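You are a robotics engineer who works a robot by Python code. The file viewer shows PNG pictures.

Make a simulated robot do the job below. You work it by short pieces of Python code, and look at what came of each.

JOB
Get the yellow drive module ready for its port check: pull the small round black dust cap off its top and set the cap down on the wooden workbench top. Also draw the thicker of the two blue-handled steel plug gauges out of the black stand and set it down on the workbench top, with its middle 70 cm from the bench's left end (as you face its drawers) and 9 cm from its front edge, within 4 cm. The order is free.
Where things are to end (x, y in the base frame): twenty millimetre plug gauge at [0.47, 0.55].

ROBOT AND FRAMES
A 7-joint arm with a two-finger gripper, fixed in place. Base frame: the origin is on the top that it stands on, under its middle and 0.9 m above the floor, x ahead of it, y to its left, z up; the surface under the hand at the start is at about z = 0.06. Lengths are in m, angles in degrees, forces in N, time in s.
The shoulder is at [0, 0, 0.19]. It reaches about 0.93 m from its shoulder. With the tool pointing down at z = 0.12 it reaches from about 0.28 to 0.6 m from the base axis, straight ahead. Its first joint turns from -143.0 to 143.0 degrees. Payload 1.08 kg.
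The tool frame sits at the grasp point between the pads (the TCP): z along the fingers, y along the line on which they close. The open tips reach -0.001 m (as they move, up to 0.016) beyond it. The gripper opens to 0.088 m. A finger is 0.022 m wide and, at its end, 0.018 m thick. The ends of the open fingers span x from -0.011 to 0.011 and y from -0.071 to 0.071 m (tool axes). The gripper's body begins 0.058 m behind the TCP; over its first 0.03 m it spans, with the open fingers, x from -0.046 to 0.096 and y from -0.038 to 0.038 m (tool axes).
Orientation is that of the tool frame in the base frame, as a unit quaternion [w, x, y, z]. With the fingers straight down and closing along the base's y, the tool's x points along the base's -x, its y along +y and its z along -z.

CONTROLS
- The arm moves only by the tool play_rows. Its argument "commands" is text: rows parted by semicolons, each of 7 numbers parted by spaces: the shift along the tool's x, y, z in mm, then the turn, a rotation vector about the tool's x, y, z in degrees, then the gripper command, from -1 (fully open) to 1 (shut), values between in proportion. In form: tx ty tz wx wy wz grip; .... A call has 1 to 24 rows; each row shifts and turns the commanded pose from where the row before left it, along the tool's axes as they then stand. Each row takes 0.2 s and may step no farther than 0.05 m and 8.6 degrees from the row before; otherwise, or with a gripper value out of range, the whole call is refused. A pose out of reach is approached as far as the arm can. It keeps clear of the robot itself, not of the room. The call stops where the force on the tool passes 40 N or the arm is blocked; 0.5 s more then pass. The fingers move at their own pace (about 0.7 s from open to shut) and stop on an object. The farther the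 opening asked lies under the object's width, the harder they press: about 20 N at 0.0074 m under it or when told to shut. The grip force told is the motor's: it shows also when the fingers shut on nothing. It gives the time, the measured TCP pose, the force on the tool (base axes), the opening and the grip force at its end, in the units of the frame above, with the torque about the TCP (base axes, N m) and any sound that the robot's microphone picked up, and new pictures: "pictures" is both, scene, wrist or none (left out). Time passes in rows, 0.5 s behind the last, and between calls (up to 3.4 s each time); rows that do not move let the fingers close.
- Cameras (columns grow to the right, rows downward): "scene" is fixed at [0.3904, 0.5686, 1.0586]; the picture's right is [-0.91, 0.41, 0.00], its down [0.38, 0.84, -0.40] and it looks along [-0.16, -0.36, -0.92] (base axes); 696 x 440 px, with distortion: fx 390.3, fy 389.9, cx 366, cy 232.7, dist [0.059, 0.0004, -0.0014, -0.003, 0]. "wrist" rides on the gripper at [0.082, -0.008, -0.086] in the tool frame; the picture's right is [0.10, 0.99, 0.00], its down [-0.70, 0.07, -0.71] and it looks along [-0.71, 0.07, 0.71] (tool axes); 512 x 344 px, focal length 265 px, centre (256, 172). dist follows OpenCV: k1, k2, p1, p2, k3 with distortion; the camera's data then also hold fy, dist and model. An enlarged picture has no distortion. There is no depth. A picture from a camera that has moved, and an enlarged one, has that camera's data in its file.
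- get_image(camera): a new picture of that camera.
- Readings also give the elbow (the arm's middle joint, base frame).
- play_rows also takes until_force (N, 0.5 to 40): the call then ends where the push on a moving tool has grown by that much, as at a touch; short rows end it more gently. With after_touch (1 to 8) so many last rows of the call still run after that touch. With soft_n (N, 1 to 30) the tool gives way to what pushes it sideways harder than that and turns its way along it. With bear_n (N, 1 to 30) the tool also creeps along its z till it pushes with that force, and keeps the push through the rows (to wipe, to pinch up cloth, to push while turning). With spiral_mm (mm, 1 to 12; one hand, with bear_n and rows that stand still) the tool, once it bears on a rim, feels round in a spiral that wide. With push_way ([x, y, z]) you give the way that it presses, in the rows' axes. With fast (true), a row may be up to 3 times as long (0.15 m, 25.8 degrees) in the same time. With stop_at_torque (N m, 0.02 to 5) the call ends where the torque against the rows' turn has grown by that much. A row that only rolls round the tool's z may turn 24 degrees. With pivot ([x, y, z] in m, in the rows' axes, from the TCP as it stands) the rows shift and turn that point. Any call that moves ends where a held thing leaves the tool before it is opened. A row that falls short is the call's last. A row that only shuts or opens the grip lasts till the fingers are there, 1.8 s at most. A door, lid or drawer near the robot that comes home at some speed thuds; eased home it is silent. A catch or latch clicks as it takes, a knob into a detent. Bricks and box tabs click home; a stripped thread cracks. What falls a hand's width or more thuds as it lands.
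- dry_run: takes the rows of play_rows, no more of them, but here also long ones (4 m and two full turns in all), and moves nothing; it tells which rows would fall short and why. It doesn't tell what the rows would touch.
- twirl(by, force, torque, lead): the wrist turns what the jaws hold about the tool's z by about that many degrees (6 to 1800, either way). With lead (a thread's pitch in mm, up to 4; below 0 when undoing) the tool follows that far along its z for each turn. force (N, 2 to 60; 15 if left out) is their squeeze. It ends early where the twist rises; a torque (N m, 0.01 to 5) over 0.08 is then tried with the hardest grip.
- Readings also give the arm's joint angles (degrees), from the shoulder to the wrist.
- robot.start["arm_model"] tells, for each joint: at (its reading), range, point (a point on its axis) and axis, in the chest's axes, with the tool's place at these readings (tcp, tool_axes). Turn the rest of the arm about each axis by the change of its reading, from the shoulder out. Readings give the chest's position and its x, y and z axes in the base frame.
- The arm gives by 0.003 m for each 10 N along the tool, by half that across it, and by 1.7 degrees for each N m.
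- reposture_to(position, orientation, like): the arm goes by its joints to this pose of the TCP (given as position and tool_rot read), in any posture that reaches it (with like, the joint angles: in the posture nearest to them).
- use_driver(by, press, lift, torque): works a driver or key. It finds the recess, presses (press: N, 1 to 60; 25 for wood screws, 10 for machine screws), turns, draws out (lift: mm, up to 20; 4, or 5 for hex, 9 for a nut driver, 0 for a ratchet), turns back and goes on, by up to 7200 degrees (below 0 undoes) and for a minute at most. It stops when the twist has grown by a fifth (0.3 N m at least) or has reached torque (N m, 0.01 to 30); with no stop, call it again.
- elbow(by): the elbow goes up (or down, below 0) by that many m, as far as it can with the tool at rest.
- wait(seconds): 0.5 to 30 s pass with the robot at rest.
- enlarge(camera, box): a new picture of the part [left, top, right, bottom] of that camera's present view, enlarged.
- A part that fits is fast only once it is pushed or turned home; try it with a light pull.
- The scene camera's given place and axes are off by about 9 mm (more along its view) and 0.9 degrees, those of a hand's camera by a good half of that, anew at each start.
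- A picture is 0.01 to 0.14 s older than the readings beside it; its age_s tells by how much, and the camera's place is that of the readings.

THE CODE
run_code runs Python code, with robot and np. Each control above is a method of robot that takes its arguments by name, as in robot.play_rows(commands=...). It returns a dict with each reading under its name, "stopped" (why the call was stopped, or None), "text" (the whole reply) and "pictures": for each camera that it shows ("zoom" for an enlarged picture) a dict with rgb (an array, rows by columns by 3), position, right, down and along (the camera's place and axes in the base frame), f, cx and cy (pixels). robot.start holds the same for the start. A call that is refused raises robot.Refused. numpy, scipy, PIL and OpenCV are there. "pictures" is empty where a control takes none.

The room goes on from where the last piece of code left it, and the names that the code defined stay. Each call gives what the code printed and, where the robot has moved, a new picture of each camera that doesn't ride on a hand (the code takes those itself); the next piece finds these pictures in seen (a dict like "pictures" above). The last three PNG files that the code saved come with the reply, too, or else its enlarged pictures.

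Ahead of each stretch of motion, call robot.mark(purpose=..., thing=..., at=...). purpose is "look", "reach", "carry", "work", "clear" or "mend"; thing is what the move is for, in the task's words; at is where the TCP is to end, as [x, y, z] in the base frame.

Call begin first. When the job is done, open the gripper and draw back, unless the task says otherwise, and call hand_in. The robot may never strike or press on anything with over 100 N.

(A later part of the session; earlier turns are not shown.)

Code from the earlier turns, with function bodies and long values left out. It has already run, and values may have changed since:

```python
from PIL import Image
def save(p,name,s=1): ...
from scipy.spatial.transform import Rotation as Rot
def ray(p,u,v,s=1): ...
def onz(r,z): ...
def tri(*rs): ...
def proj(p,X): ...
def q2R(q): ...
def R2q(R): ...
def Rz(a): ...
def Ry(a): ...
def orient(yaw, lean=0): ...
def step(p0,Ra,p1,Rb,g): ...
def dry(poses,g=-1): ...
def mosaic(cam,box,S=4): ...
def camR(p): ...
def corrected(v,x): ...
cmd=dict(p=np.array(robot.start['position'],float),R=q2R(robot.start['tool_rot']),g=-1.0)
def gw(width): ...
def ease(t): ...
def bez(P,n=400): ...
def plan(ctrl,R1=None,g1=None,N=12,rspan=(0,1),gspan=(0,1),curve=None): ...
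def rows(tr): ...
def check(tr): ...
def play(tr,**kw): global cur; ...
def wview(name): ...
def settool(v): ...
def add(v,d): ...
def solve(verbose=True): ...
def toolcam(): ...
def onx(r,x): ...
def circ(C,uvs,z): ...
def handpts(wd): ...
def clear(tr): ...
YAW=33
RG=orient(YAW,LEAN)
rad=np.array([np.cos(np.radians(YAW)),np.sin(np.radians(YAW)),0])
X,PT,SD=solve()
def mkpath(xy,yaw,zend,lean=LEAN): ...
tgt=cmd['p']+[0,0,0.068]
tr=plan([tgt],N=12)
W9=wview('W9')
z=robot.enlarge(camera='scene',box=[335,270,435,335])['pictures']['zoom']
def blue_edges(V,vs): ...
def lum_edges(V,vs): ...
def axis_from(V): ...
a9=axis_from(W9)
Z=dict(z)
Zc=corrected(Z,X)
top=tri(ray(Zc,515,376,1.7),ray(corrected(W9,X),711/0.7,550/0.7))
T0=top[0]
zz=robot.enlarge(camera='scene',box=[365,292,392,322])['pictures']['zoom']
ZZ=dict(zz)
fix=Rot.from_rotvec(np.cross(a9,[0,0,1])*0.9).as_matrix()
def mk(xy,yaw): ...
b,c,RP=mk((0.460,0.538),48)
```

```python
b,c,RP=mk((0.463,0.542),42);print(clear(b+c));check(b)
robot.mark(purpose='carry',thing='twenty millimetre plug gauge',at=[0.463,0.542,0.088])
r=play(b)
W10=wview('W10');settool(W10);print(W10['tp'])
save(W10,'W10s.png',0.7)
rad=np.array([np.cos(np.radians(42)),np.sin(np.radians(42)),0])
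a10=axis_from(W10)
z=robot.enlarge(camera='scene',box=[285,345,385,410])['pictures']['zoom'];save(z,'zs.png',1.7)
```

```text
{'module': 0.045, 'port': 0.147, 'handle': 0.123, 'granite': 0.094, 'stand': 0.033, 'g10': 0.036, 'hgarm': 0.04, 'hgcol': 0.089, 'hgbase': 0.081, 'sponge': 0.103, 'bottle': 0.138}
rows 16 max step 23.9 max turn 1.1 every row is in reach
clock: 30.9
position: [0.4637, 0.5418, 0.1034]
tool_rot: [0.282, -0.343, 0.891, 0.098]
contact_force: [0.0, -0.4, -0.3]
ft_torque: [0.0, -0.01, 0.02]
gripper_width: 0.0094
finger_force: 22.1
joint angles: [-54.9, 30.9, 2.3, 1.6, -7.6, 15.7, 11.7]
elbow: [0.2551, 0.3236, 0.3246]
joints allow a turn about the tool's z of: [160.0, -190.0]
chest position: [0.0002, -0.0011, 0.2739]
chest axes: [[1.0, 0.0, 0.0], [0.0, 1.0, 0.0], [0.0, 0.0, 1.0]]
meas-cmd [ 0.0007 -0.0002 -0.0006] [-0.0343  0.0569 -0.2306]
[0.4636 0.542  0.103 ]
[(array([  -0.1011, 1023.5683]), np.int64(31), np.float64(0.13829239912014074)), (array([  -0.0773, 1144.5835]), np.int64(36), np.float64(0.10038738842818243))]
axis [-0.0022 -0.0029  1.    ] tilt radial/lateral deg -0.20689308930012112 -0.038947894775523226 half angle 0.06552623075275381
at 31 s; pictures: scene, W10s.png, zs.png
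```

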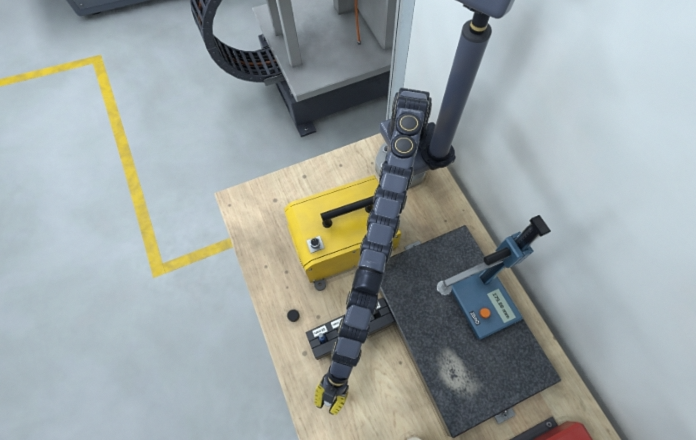

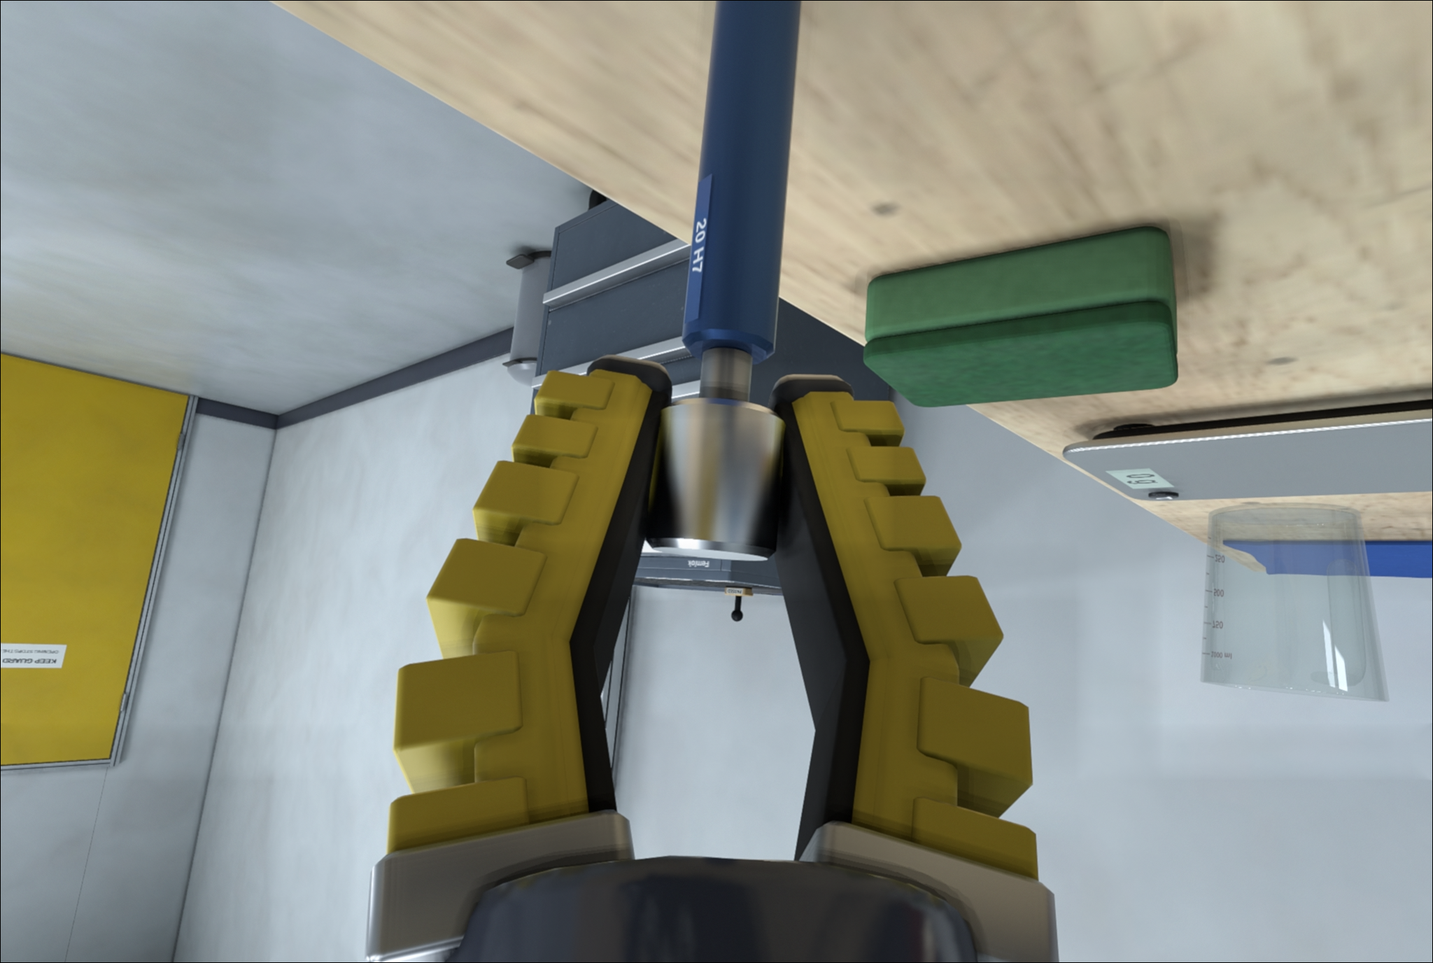

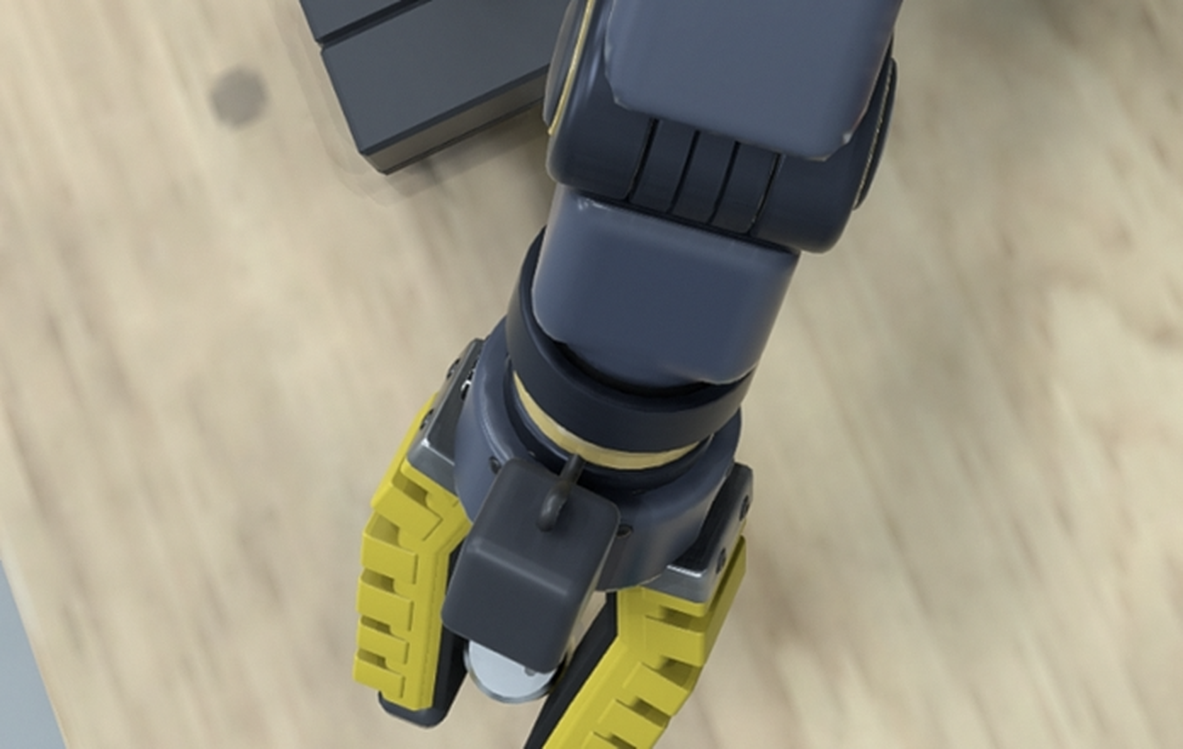

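```python
end=cmd['p'].copy()
c=[(end-[0,0,d/1000],RP,1.0) for d in (3,6,8.5,10.5,12,13.5,15,16.5,18,19.5,21,22.5,24,25.5)]
robot.mark(purpose='carry',thing='twenty millimetre plug gauge',at=[0.463,0.542,0.088])
r=play(c,until_force=2.5)
W11=wview('W11');settool(W11);print(W11['tp'])
save(W11,'W11s.png',0.7)
a11=axis_from(W11)
```

```text
clock: 33.0
position: [0.4651, 0.5414, 0.0909]
tool_rot: [0.282, -0.343, 0.891, 0.098]
contact_force: [-0.3, 0.1, 0.6]
ft_torque: [-0.07, 0.02, 0.02]
gripper_width: 0.0094
finger_force: 21.6
joint angles: [-54.7, 31.7, 2.2, 1.0, -7.4, 15.6, 11.8]
elbow: [0.2561, 0.3261, 0.311]
joints allow a turn about the tool's z of: [160.0, -190.0]
chest position: [0.0002, -0.0011, 0.2739]
chest axes: [[1.0, 0.0, 0.0], [0.0, 1.0, 0.0], [0.0, 0.0, 1.0]]
stopped in row 8: the force on the tool changed by as much as was asked; the commanded pose now lies on the row's line, as far along as the tool got
meas-cmd [ 0.0021 -0.0006  0.0124] [-0.0343  0.0569 -0.2306]
[0.4641 0.5416 0.0906]
[(array([  -0.1024, 1023.935 ]), np.int64(31), np.float64(0.1363356869726976)), (array([  -0.0782, 1144.8484]), np.int64(36), np.float64(0.11042212399037302))]
axis [-0.0032 -0.0059  1.    ] tilt radial/lateral deg -0.3625096325989124 -0.13135825341383753 half angle 0.06561662297669457
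at 33 s; pictures: scene, W11s.png
```

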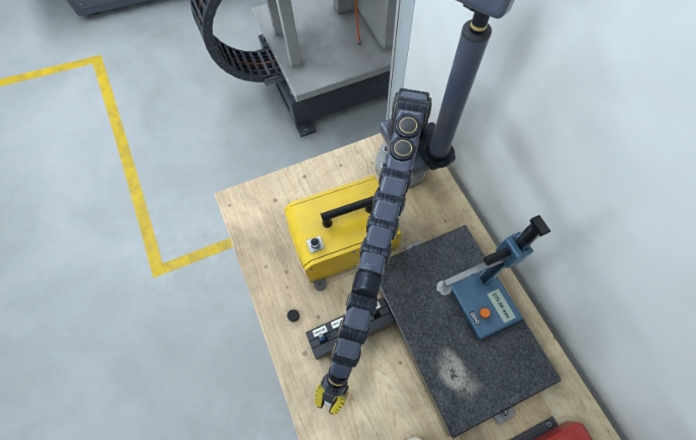

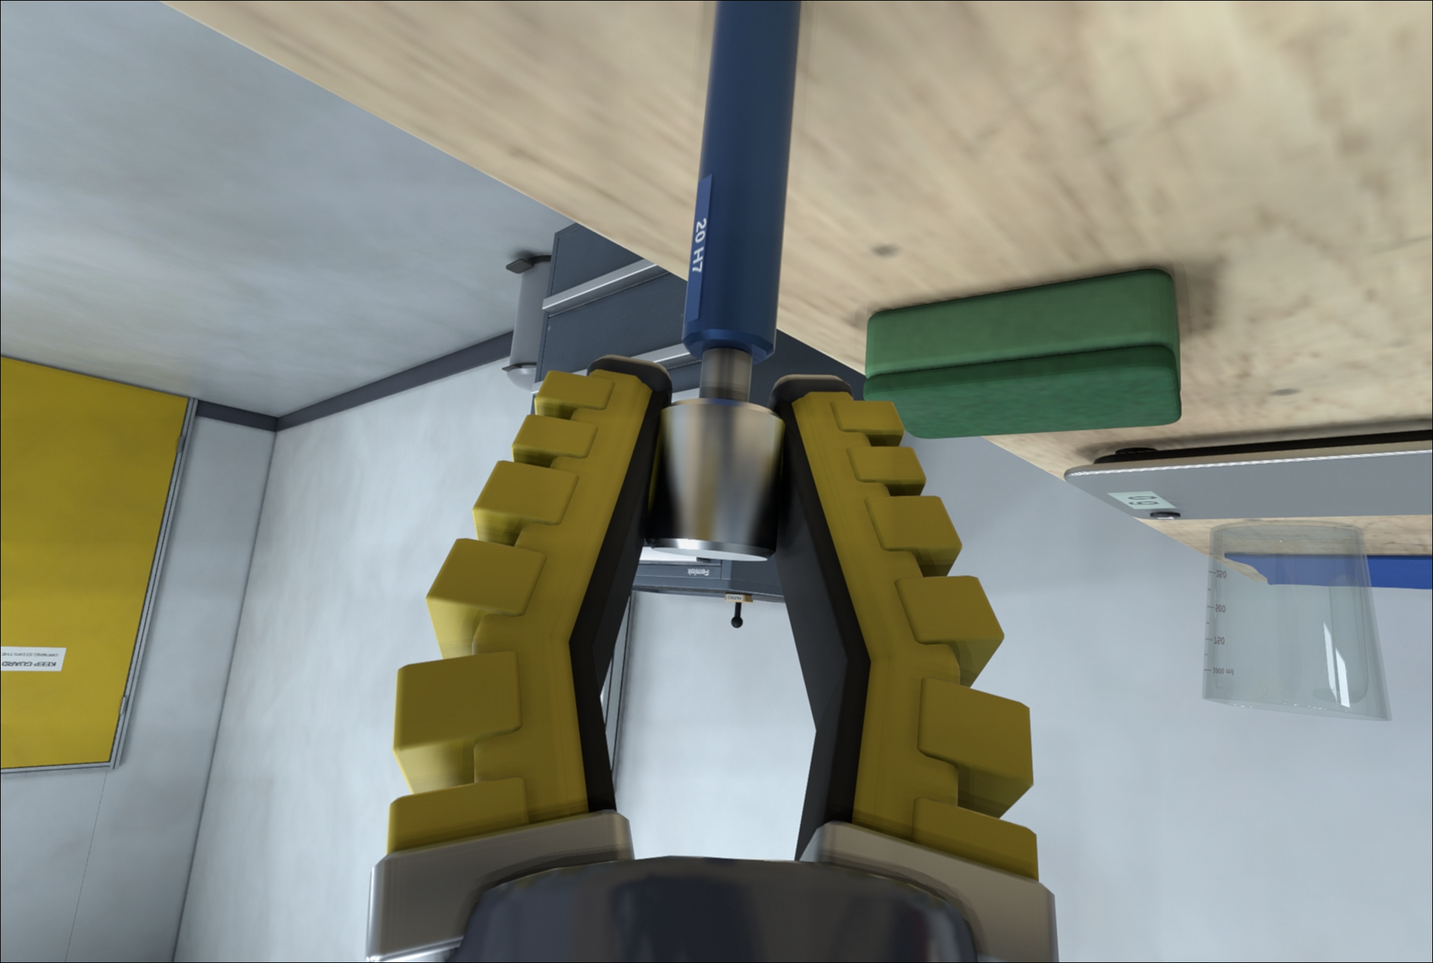

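```python
cmd['p']=np.array([0.463,0.542,0.0905])
robot.mark(purpose='clear',thing='twenty millimetre plug gauge',at=[0.463,0.542,0.0905])
r=play([(cmd['p'],RP,gw(wd)) for wd in (0.008,0.015,0.023,0.035,0.055)])
W12=wview('W12');settool(W12);print(W12['tp'])
save(W12,'W12s.png',0.7)
a12=axis_from(W12)
```

```text
clock: 34.6
position: [0.4626, 0.5409, 0.0901]
tool_rot: [0.281, -0.342, 0.891, 0.098]
contact_force: [-0.6, -0.2, 0.9]
mean force: [-0.12, 0.08, 0.24]
ft_torque: [0.04, 0.02, 0.0]
gripper_width: 0.0569
finger_force: 3.0
joint angles: [-54.7, 31.6, 2.2, 1.3, -7.5, 15.4, 11.8]
elbow: [0.2538, 0.328, 0.3119]
joints allow a turn about the tool's z of: [160.0, -190.0]
chest position: [0.0002, -0.0011, 0.2739]
chest axes: [[1.0, 0.0, 0.0], [0.0, 1.0, 0.0], [0.0, 0.0, 1.0]]
meas-cmd [-0.0004 -0.0011 -0.0004] [-0.0415  0.1702 -0.3214]
[0.4645 0.5396 0.0916]
[(array([  -0.1004, 1020.5215]), np.int64(30), np.float64(0.1481508926321189)), (array([  -0.0742, 1140.4284]), np.int64(36), np.float64(0.11071545695714742))]
axis [-0.0151 -0.0142  0.9998] tilt radial/lateral deg -1.1854426801935642 -0.026735921642704424 half angle 0.06598076259995801
at 35 s; pictures: scene, W12s.png
```

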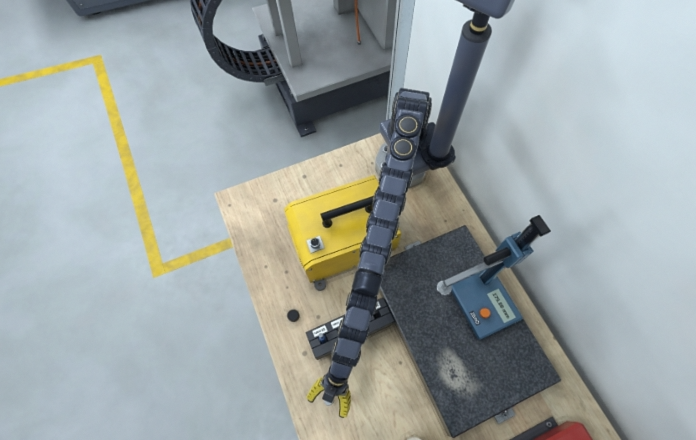

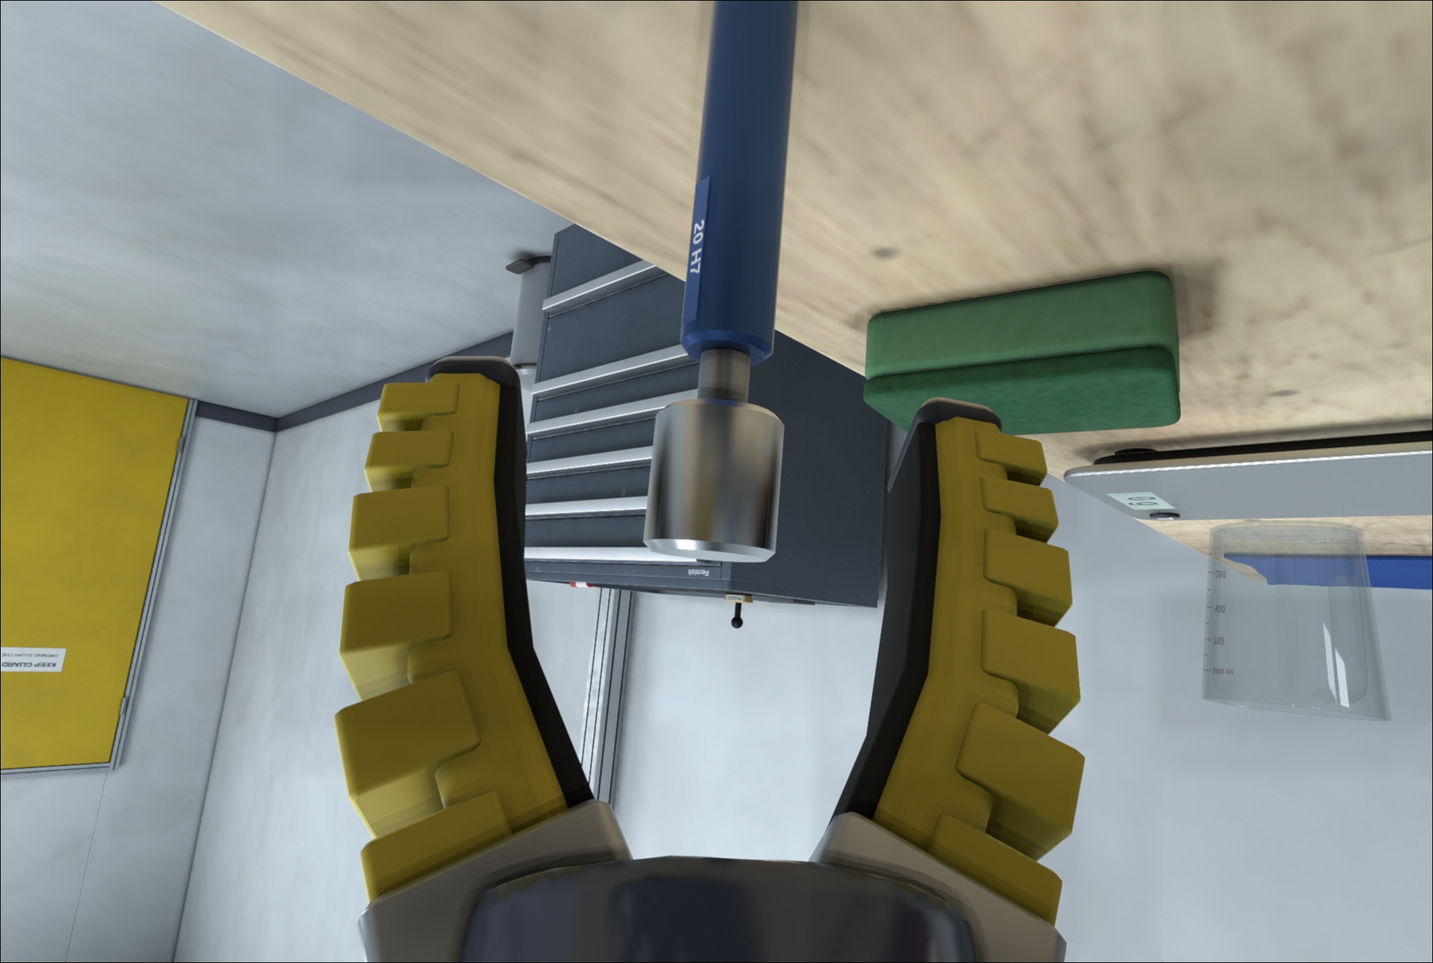

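```python
p0=cmd['p'].copy()
tgt=p0-0.10*RP[:,2]+[-0.025,-0.025,0.05]
tr=plan([p0-0.06*RP[:,2],tgt],None,-1.0,N=10,gspan=(0.2,0.8))
print(clear(tr));check(tr)
robot.mark(purpose='clear',thing='twenty millimetre plug gauge',at=[round(float(v),3) for v in tgt])
r=play(tr)
W13=wview('W13');settool(W13);save(W13,'W13s.png',0.6)
SF=mosaic('scene',[200,130,580,440],5);SF['kind']='s';save(SF,'SF.png')
```

```text
{'module': 0.125, 'port': 0.156, 'handle': 0.187, 'granite': 0.112, 'stand': 0.049, 'g10': 0.037, 'hgarm': 0.118, 'hgcol': 0.191, 'hgbase': 0.189, 'sponge': 0.095, 'bottle': 0.115}
rows 10 max step 23.9 max turn 0.0 every row is in reach
clock: 37.1
position: [0.3948, 0.4793, 0.2234]
tool_rot: [0.284, -0.342, 0.891, 0.097]
contact_force: [0.8, -0.2, 0.6]
ft_torque: [0.0, -0.02, -0.02]
gripper_width: 0.0881
finger_force: 0.1
joint angles: [-55.9, 17.3, 2.2, 16.5, -19.5, 9.6, 23.9]
elbow: [0.2056, 0.2755, 0.4939]
joints allow a turn about the tool's z of: [150.0, -190.0]
chest position: [0.0002, -0.0011, 0.2739]
chest axes: [[1.0, 0.0, 0.0], [0.0, 1.0, 0.0], [0.0, 0.0, 1.0]]
meas-cmd [ 0.0002 -0.0007  0.0008] [-0.025  -0.1752 -0.3874]
at 37 s; pictures: scene, W13s.png, SF.png
```

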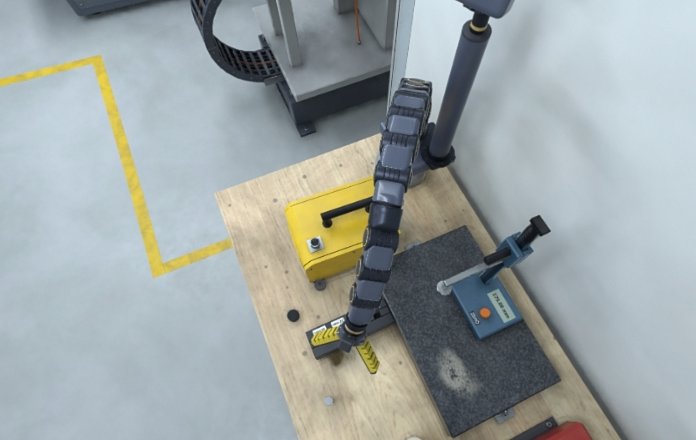

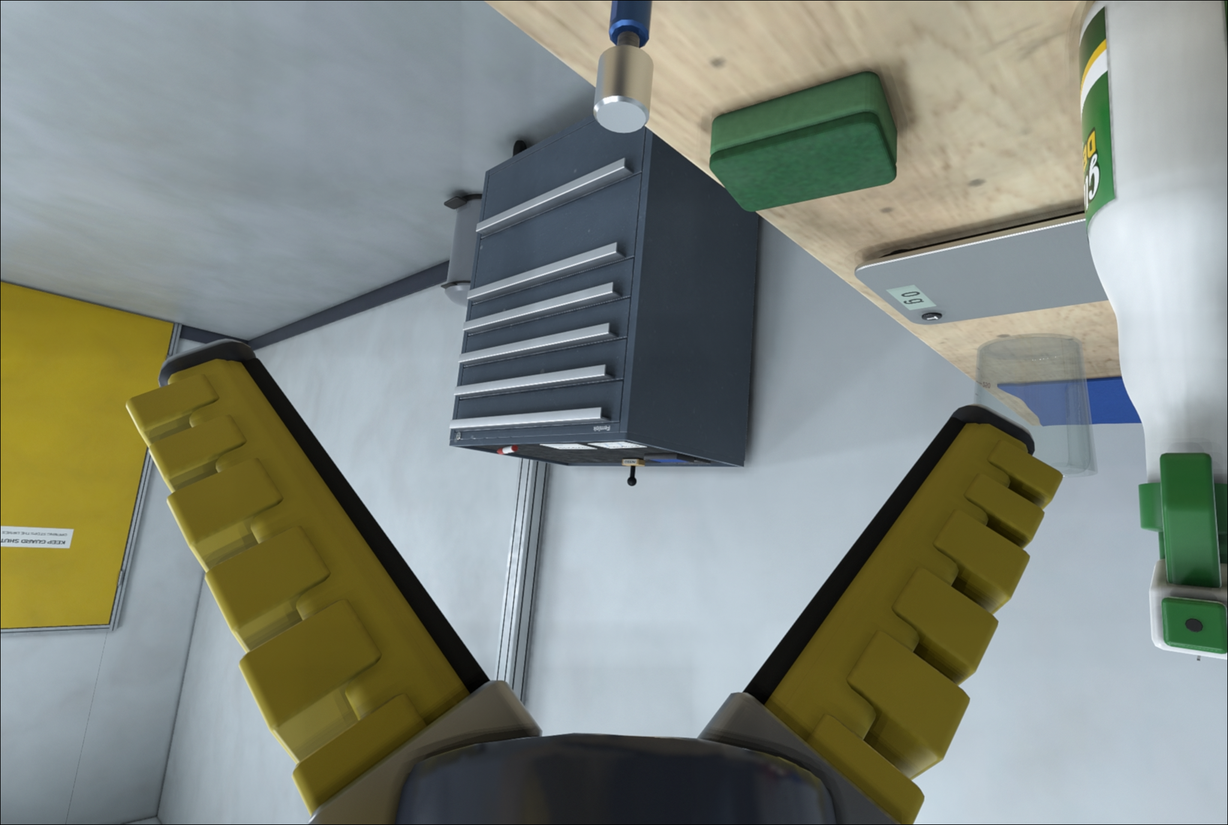

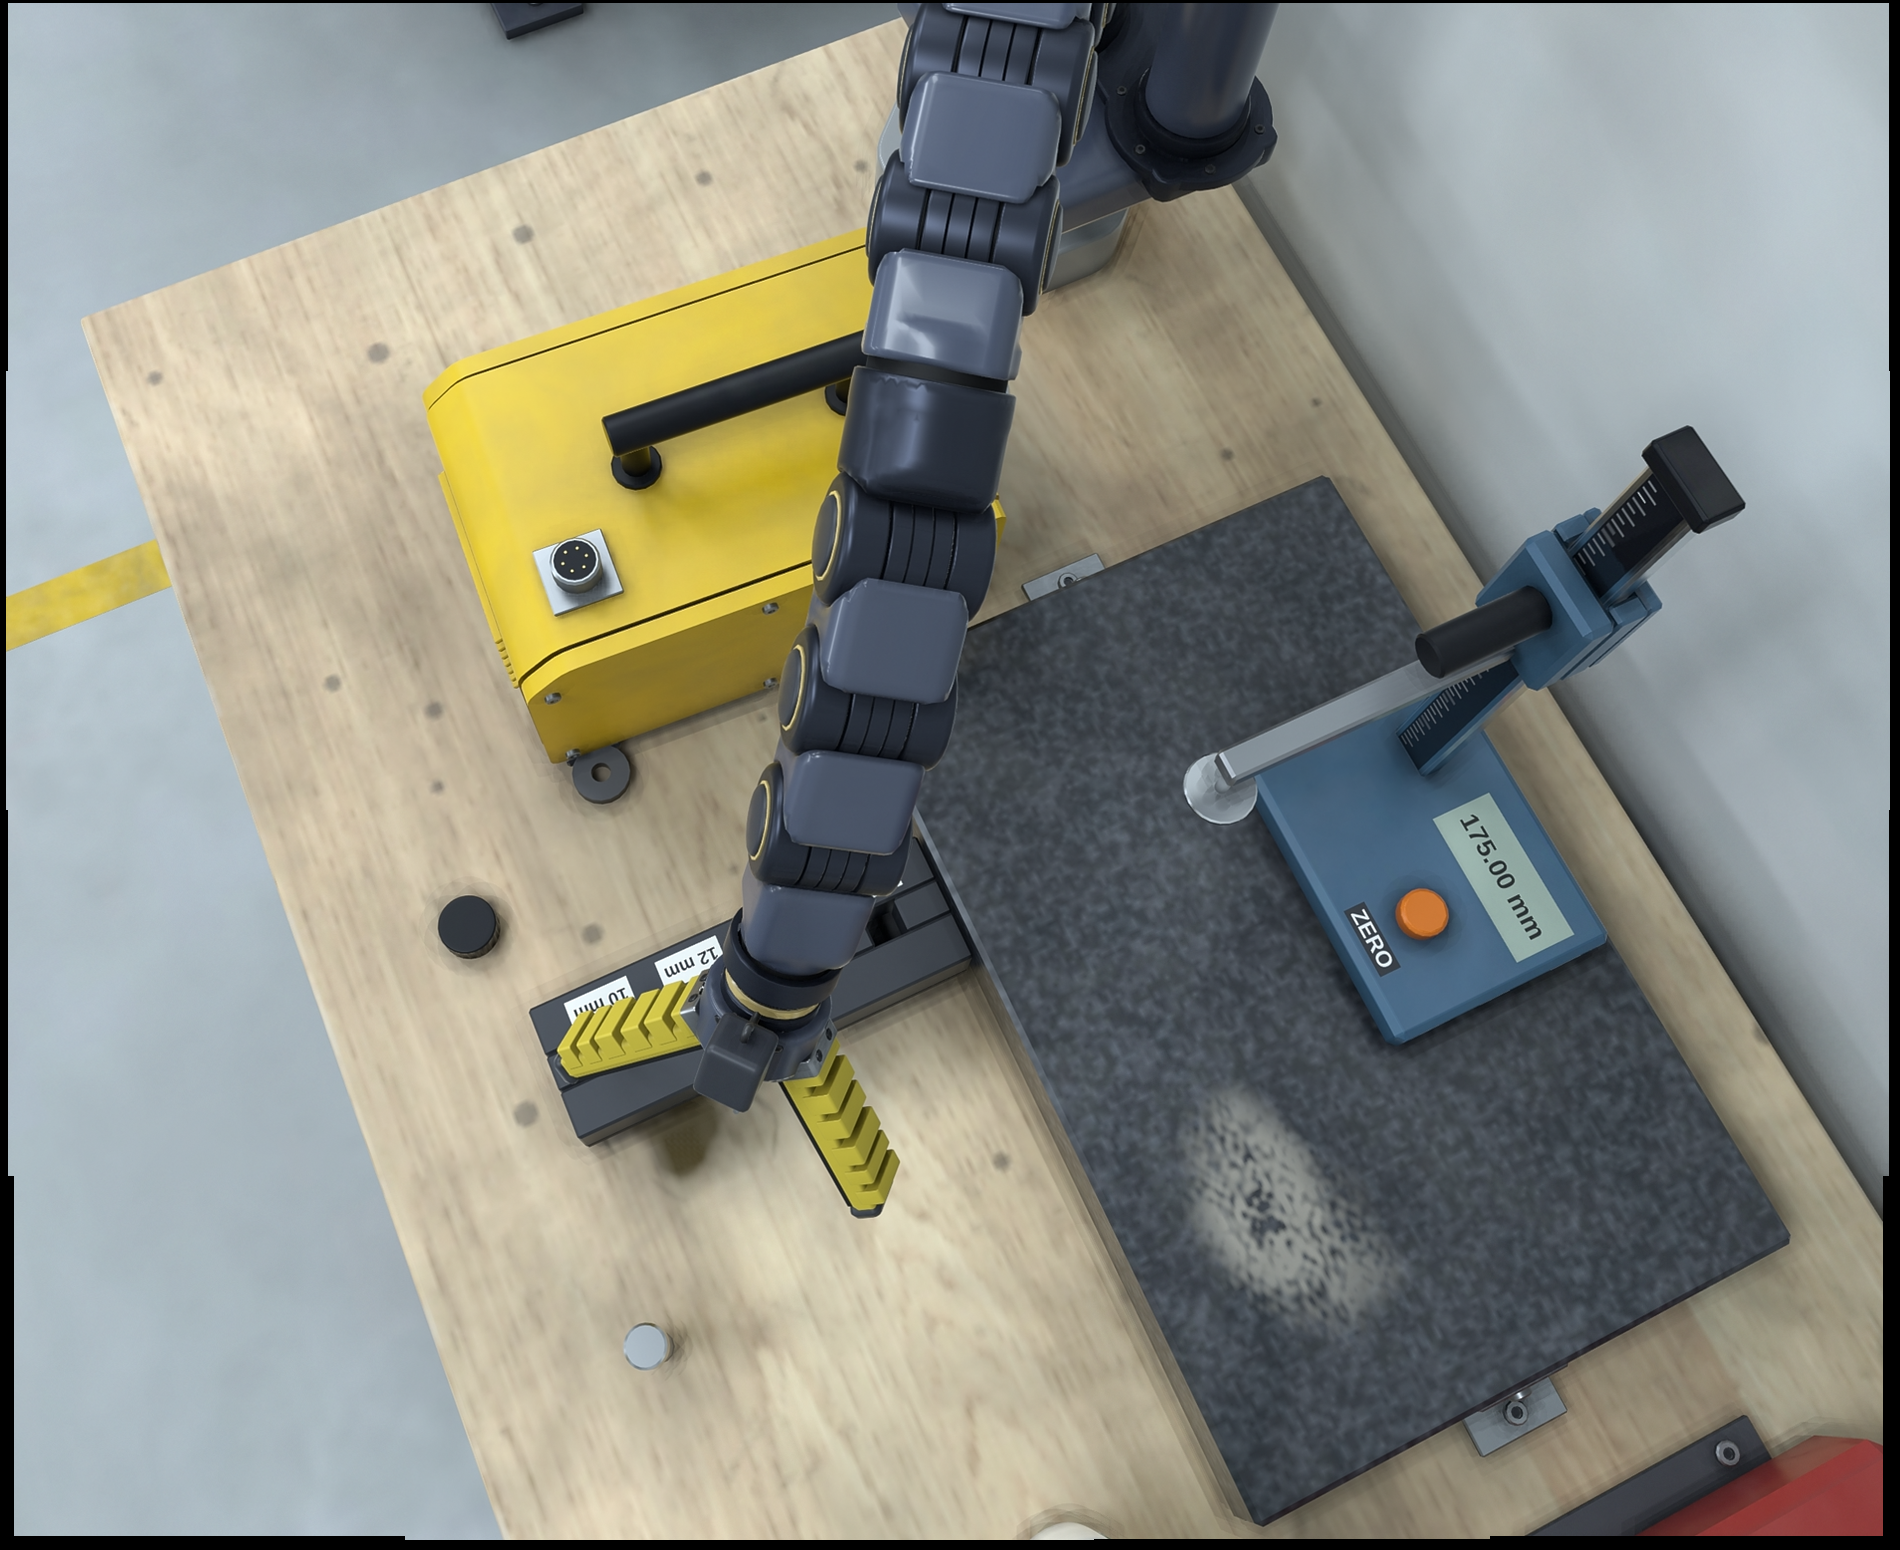

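```python
Gf,e=tri(ray(corrected(SF,X),646,1346),ray(corrected(W13,X),621/0.6,116/0.6))
print(Gf,e,'off target',np.linalg.norm(Gf[:2]-[0.47,0.55]),'from left end',Gf[1]-X[13],'from front edge',X[12]-Gf[0])
print('cap',onz(ray(corrected(SF,X),467,924),0.017))
```

```text
[0.4624 0.5379 0.1031] [0.0002, 0.0002] off target 0.014256708074662613 from left end 0.6869304121754345 from front edge 0.10014088104957158
cap [0.4759 0.3036 0.017 ]
at 37 s; pictures: none, as the robot has not moved
```

Request:
hand_in()

```text
Handed in.
```

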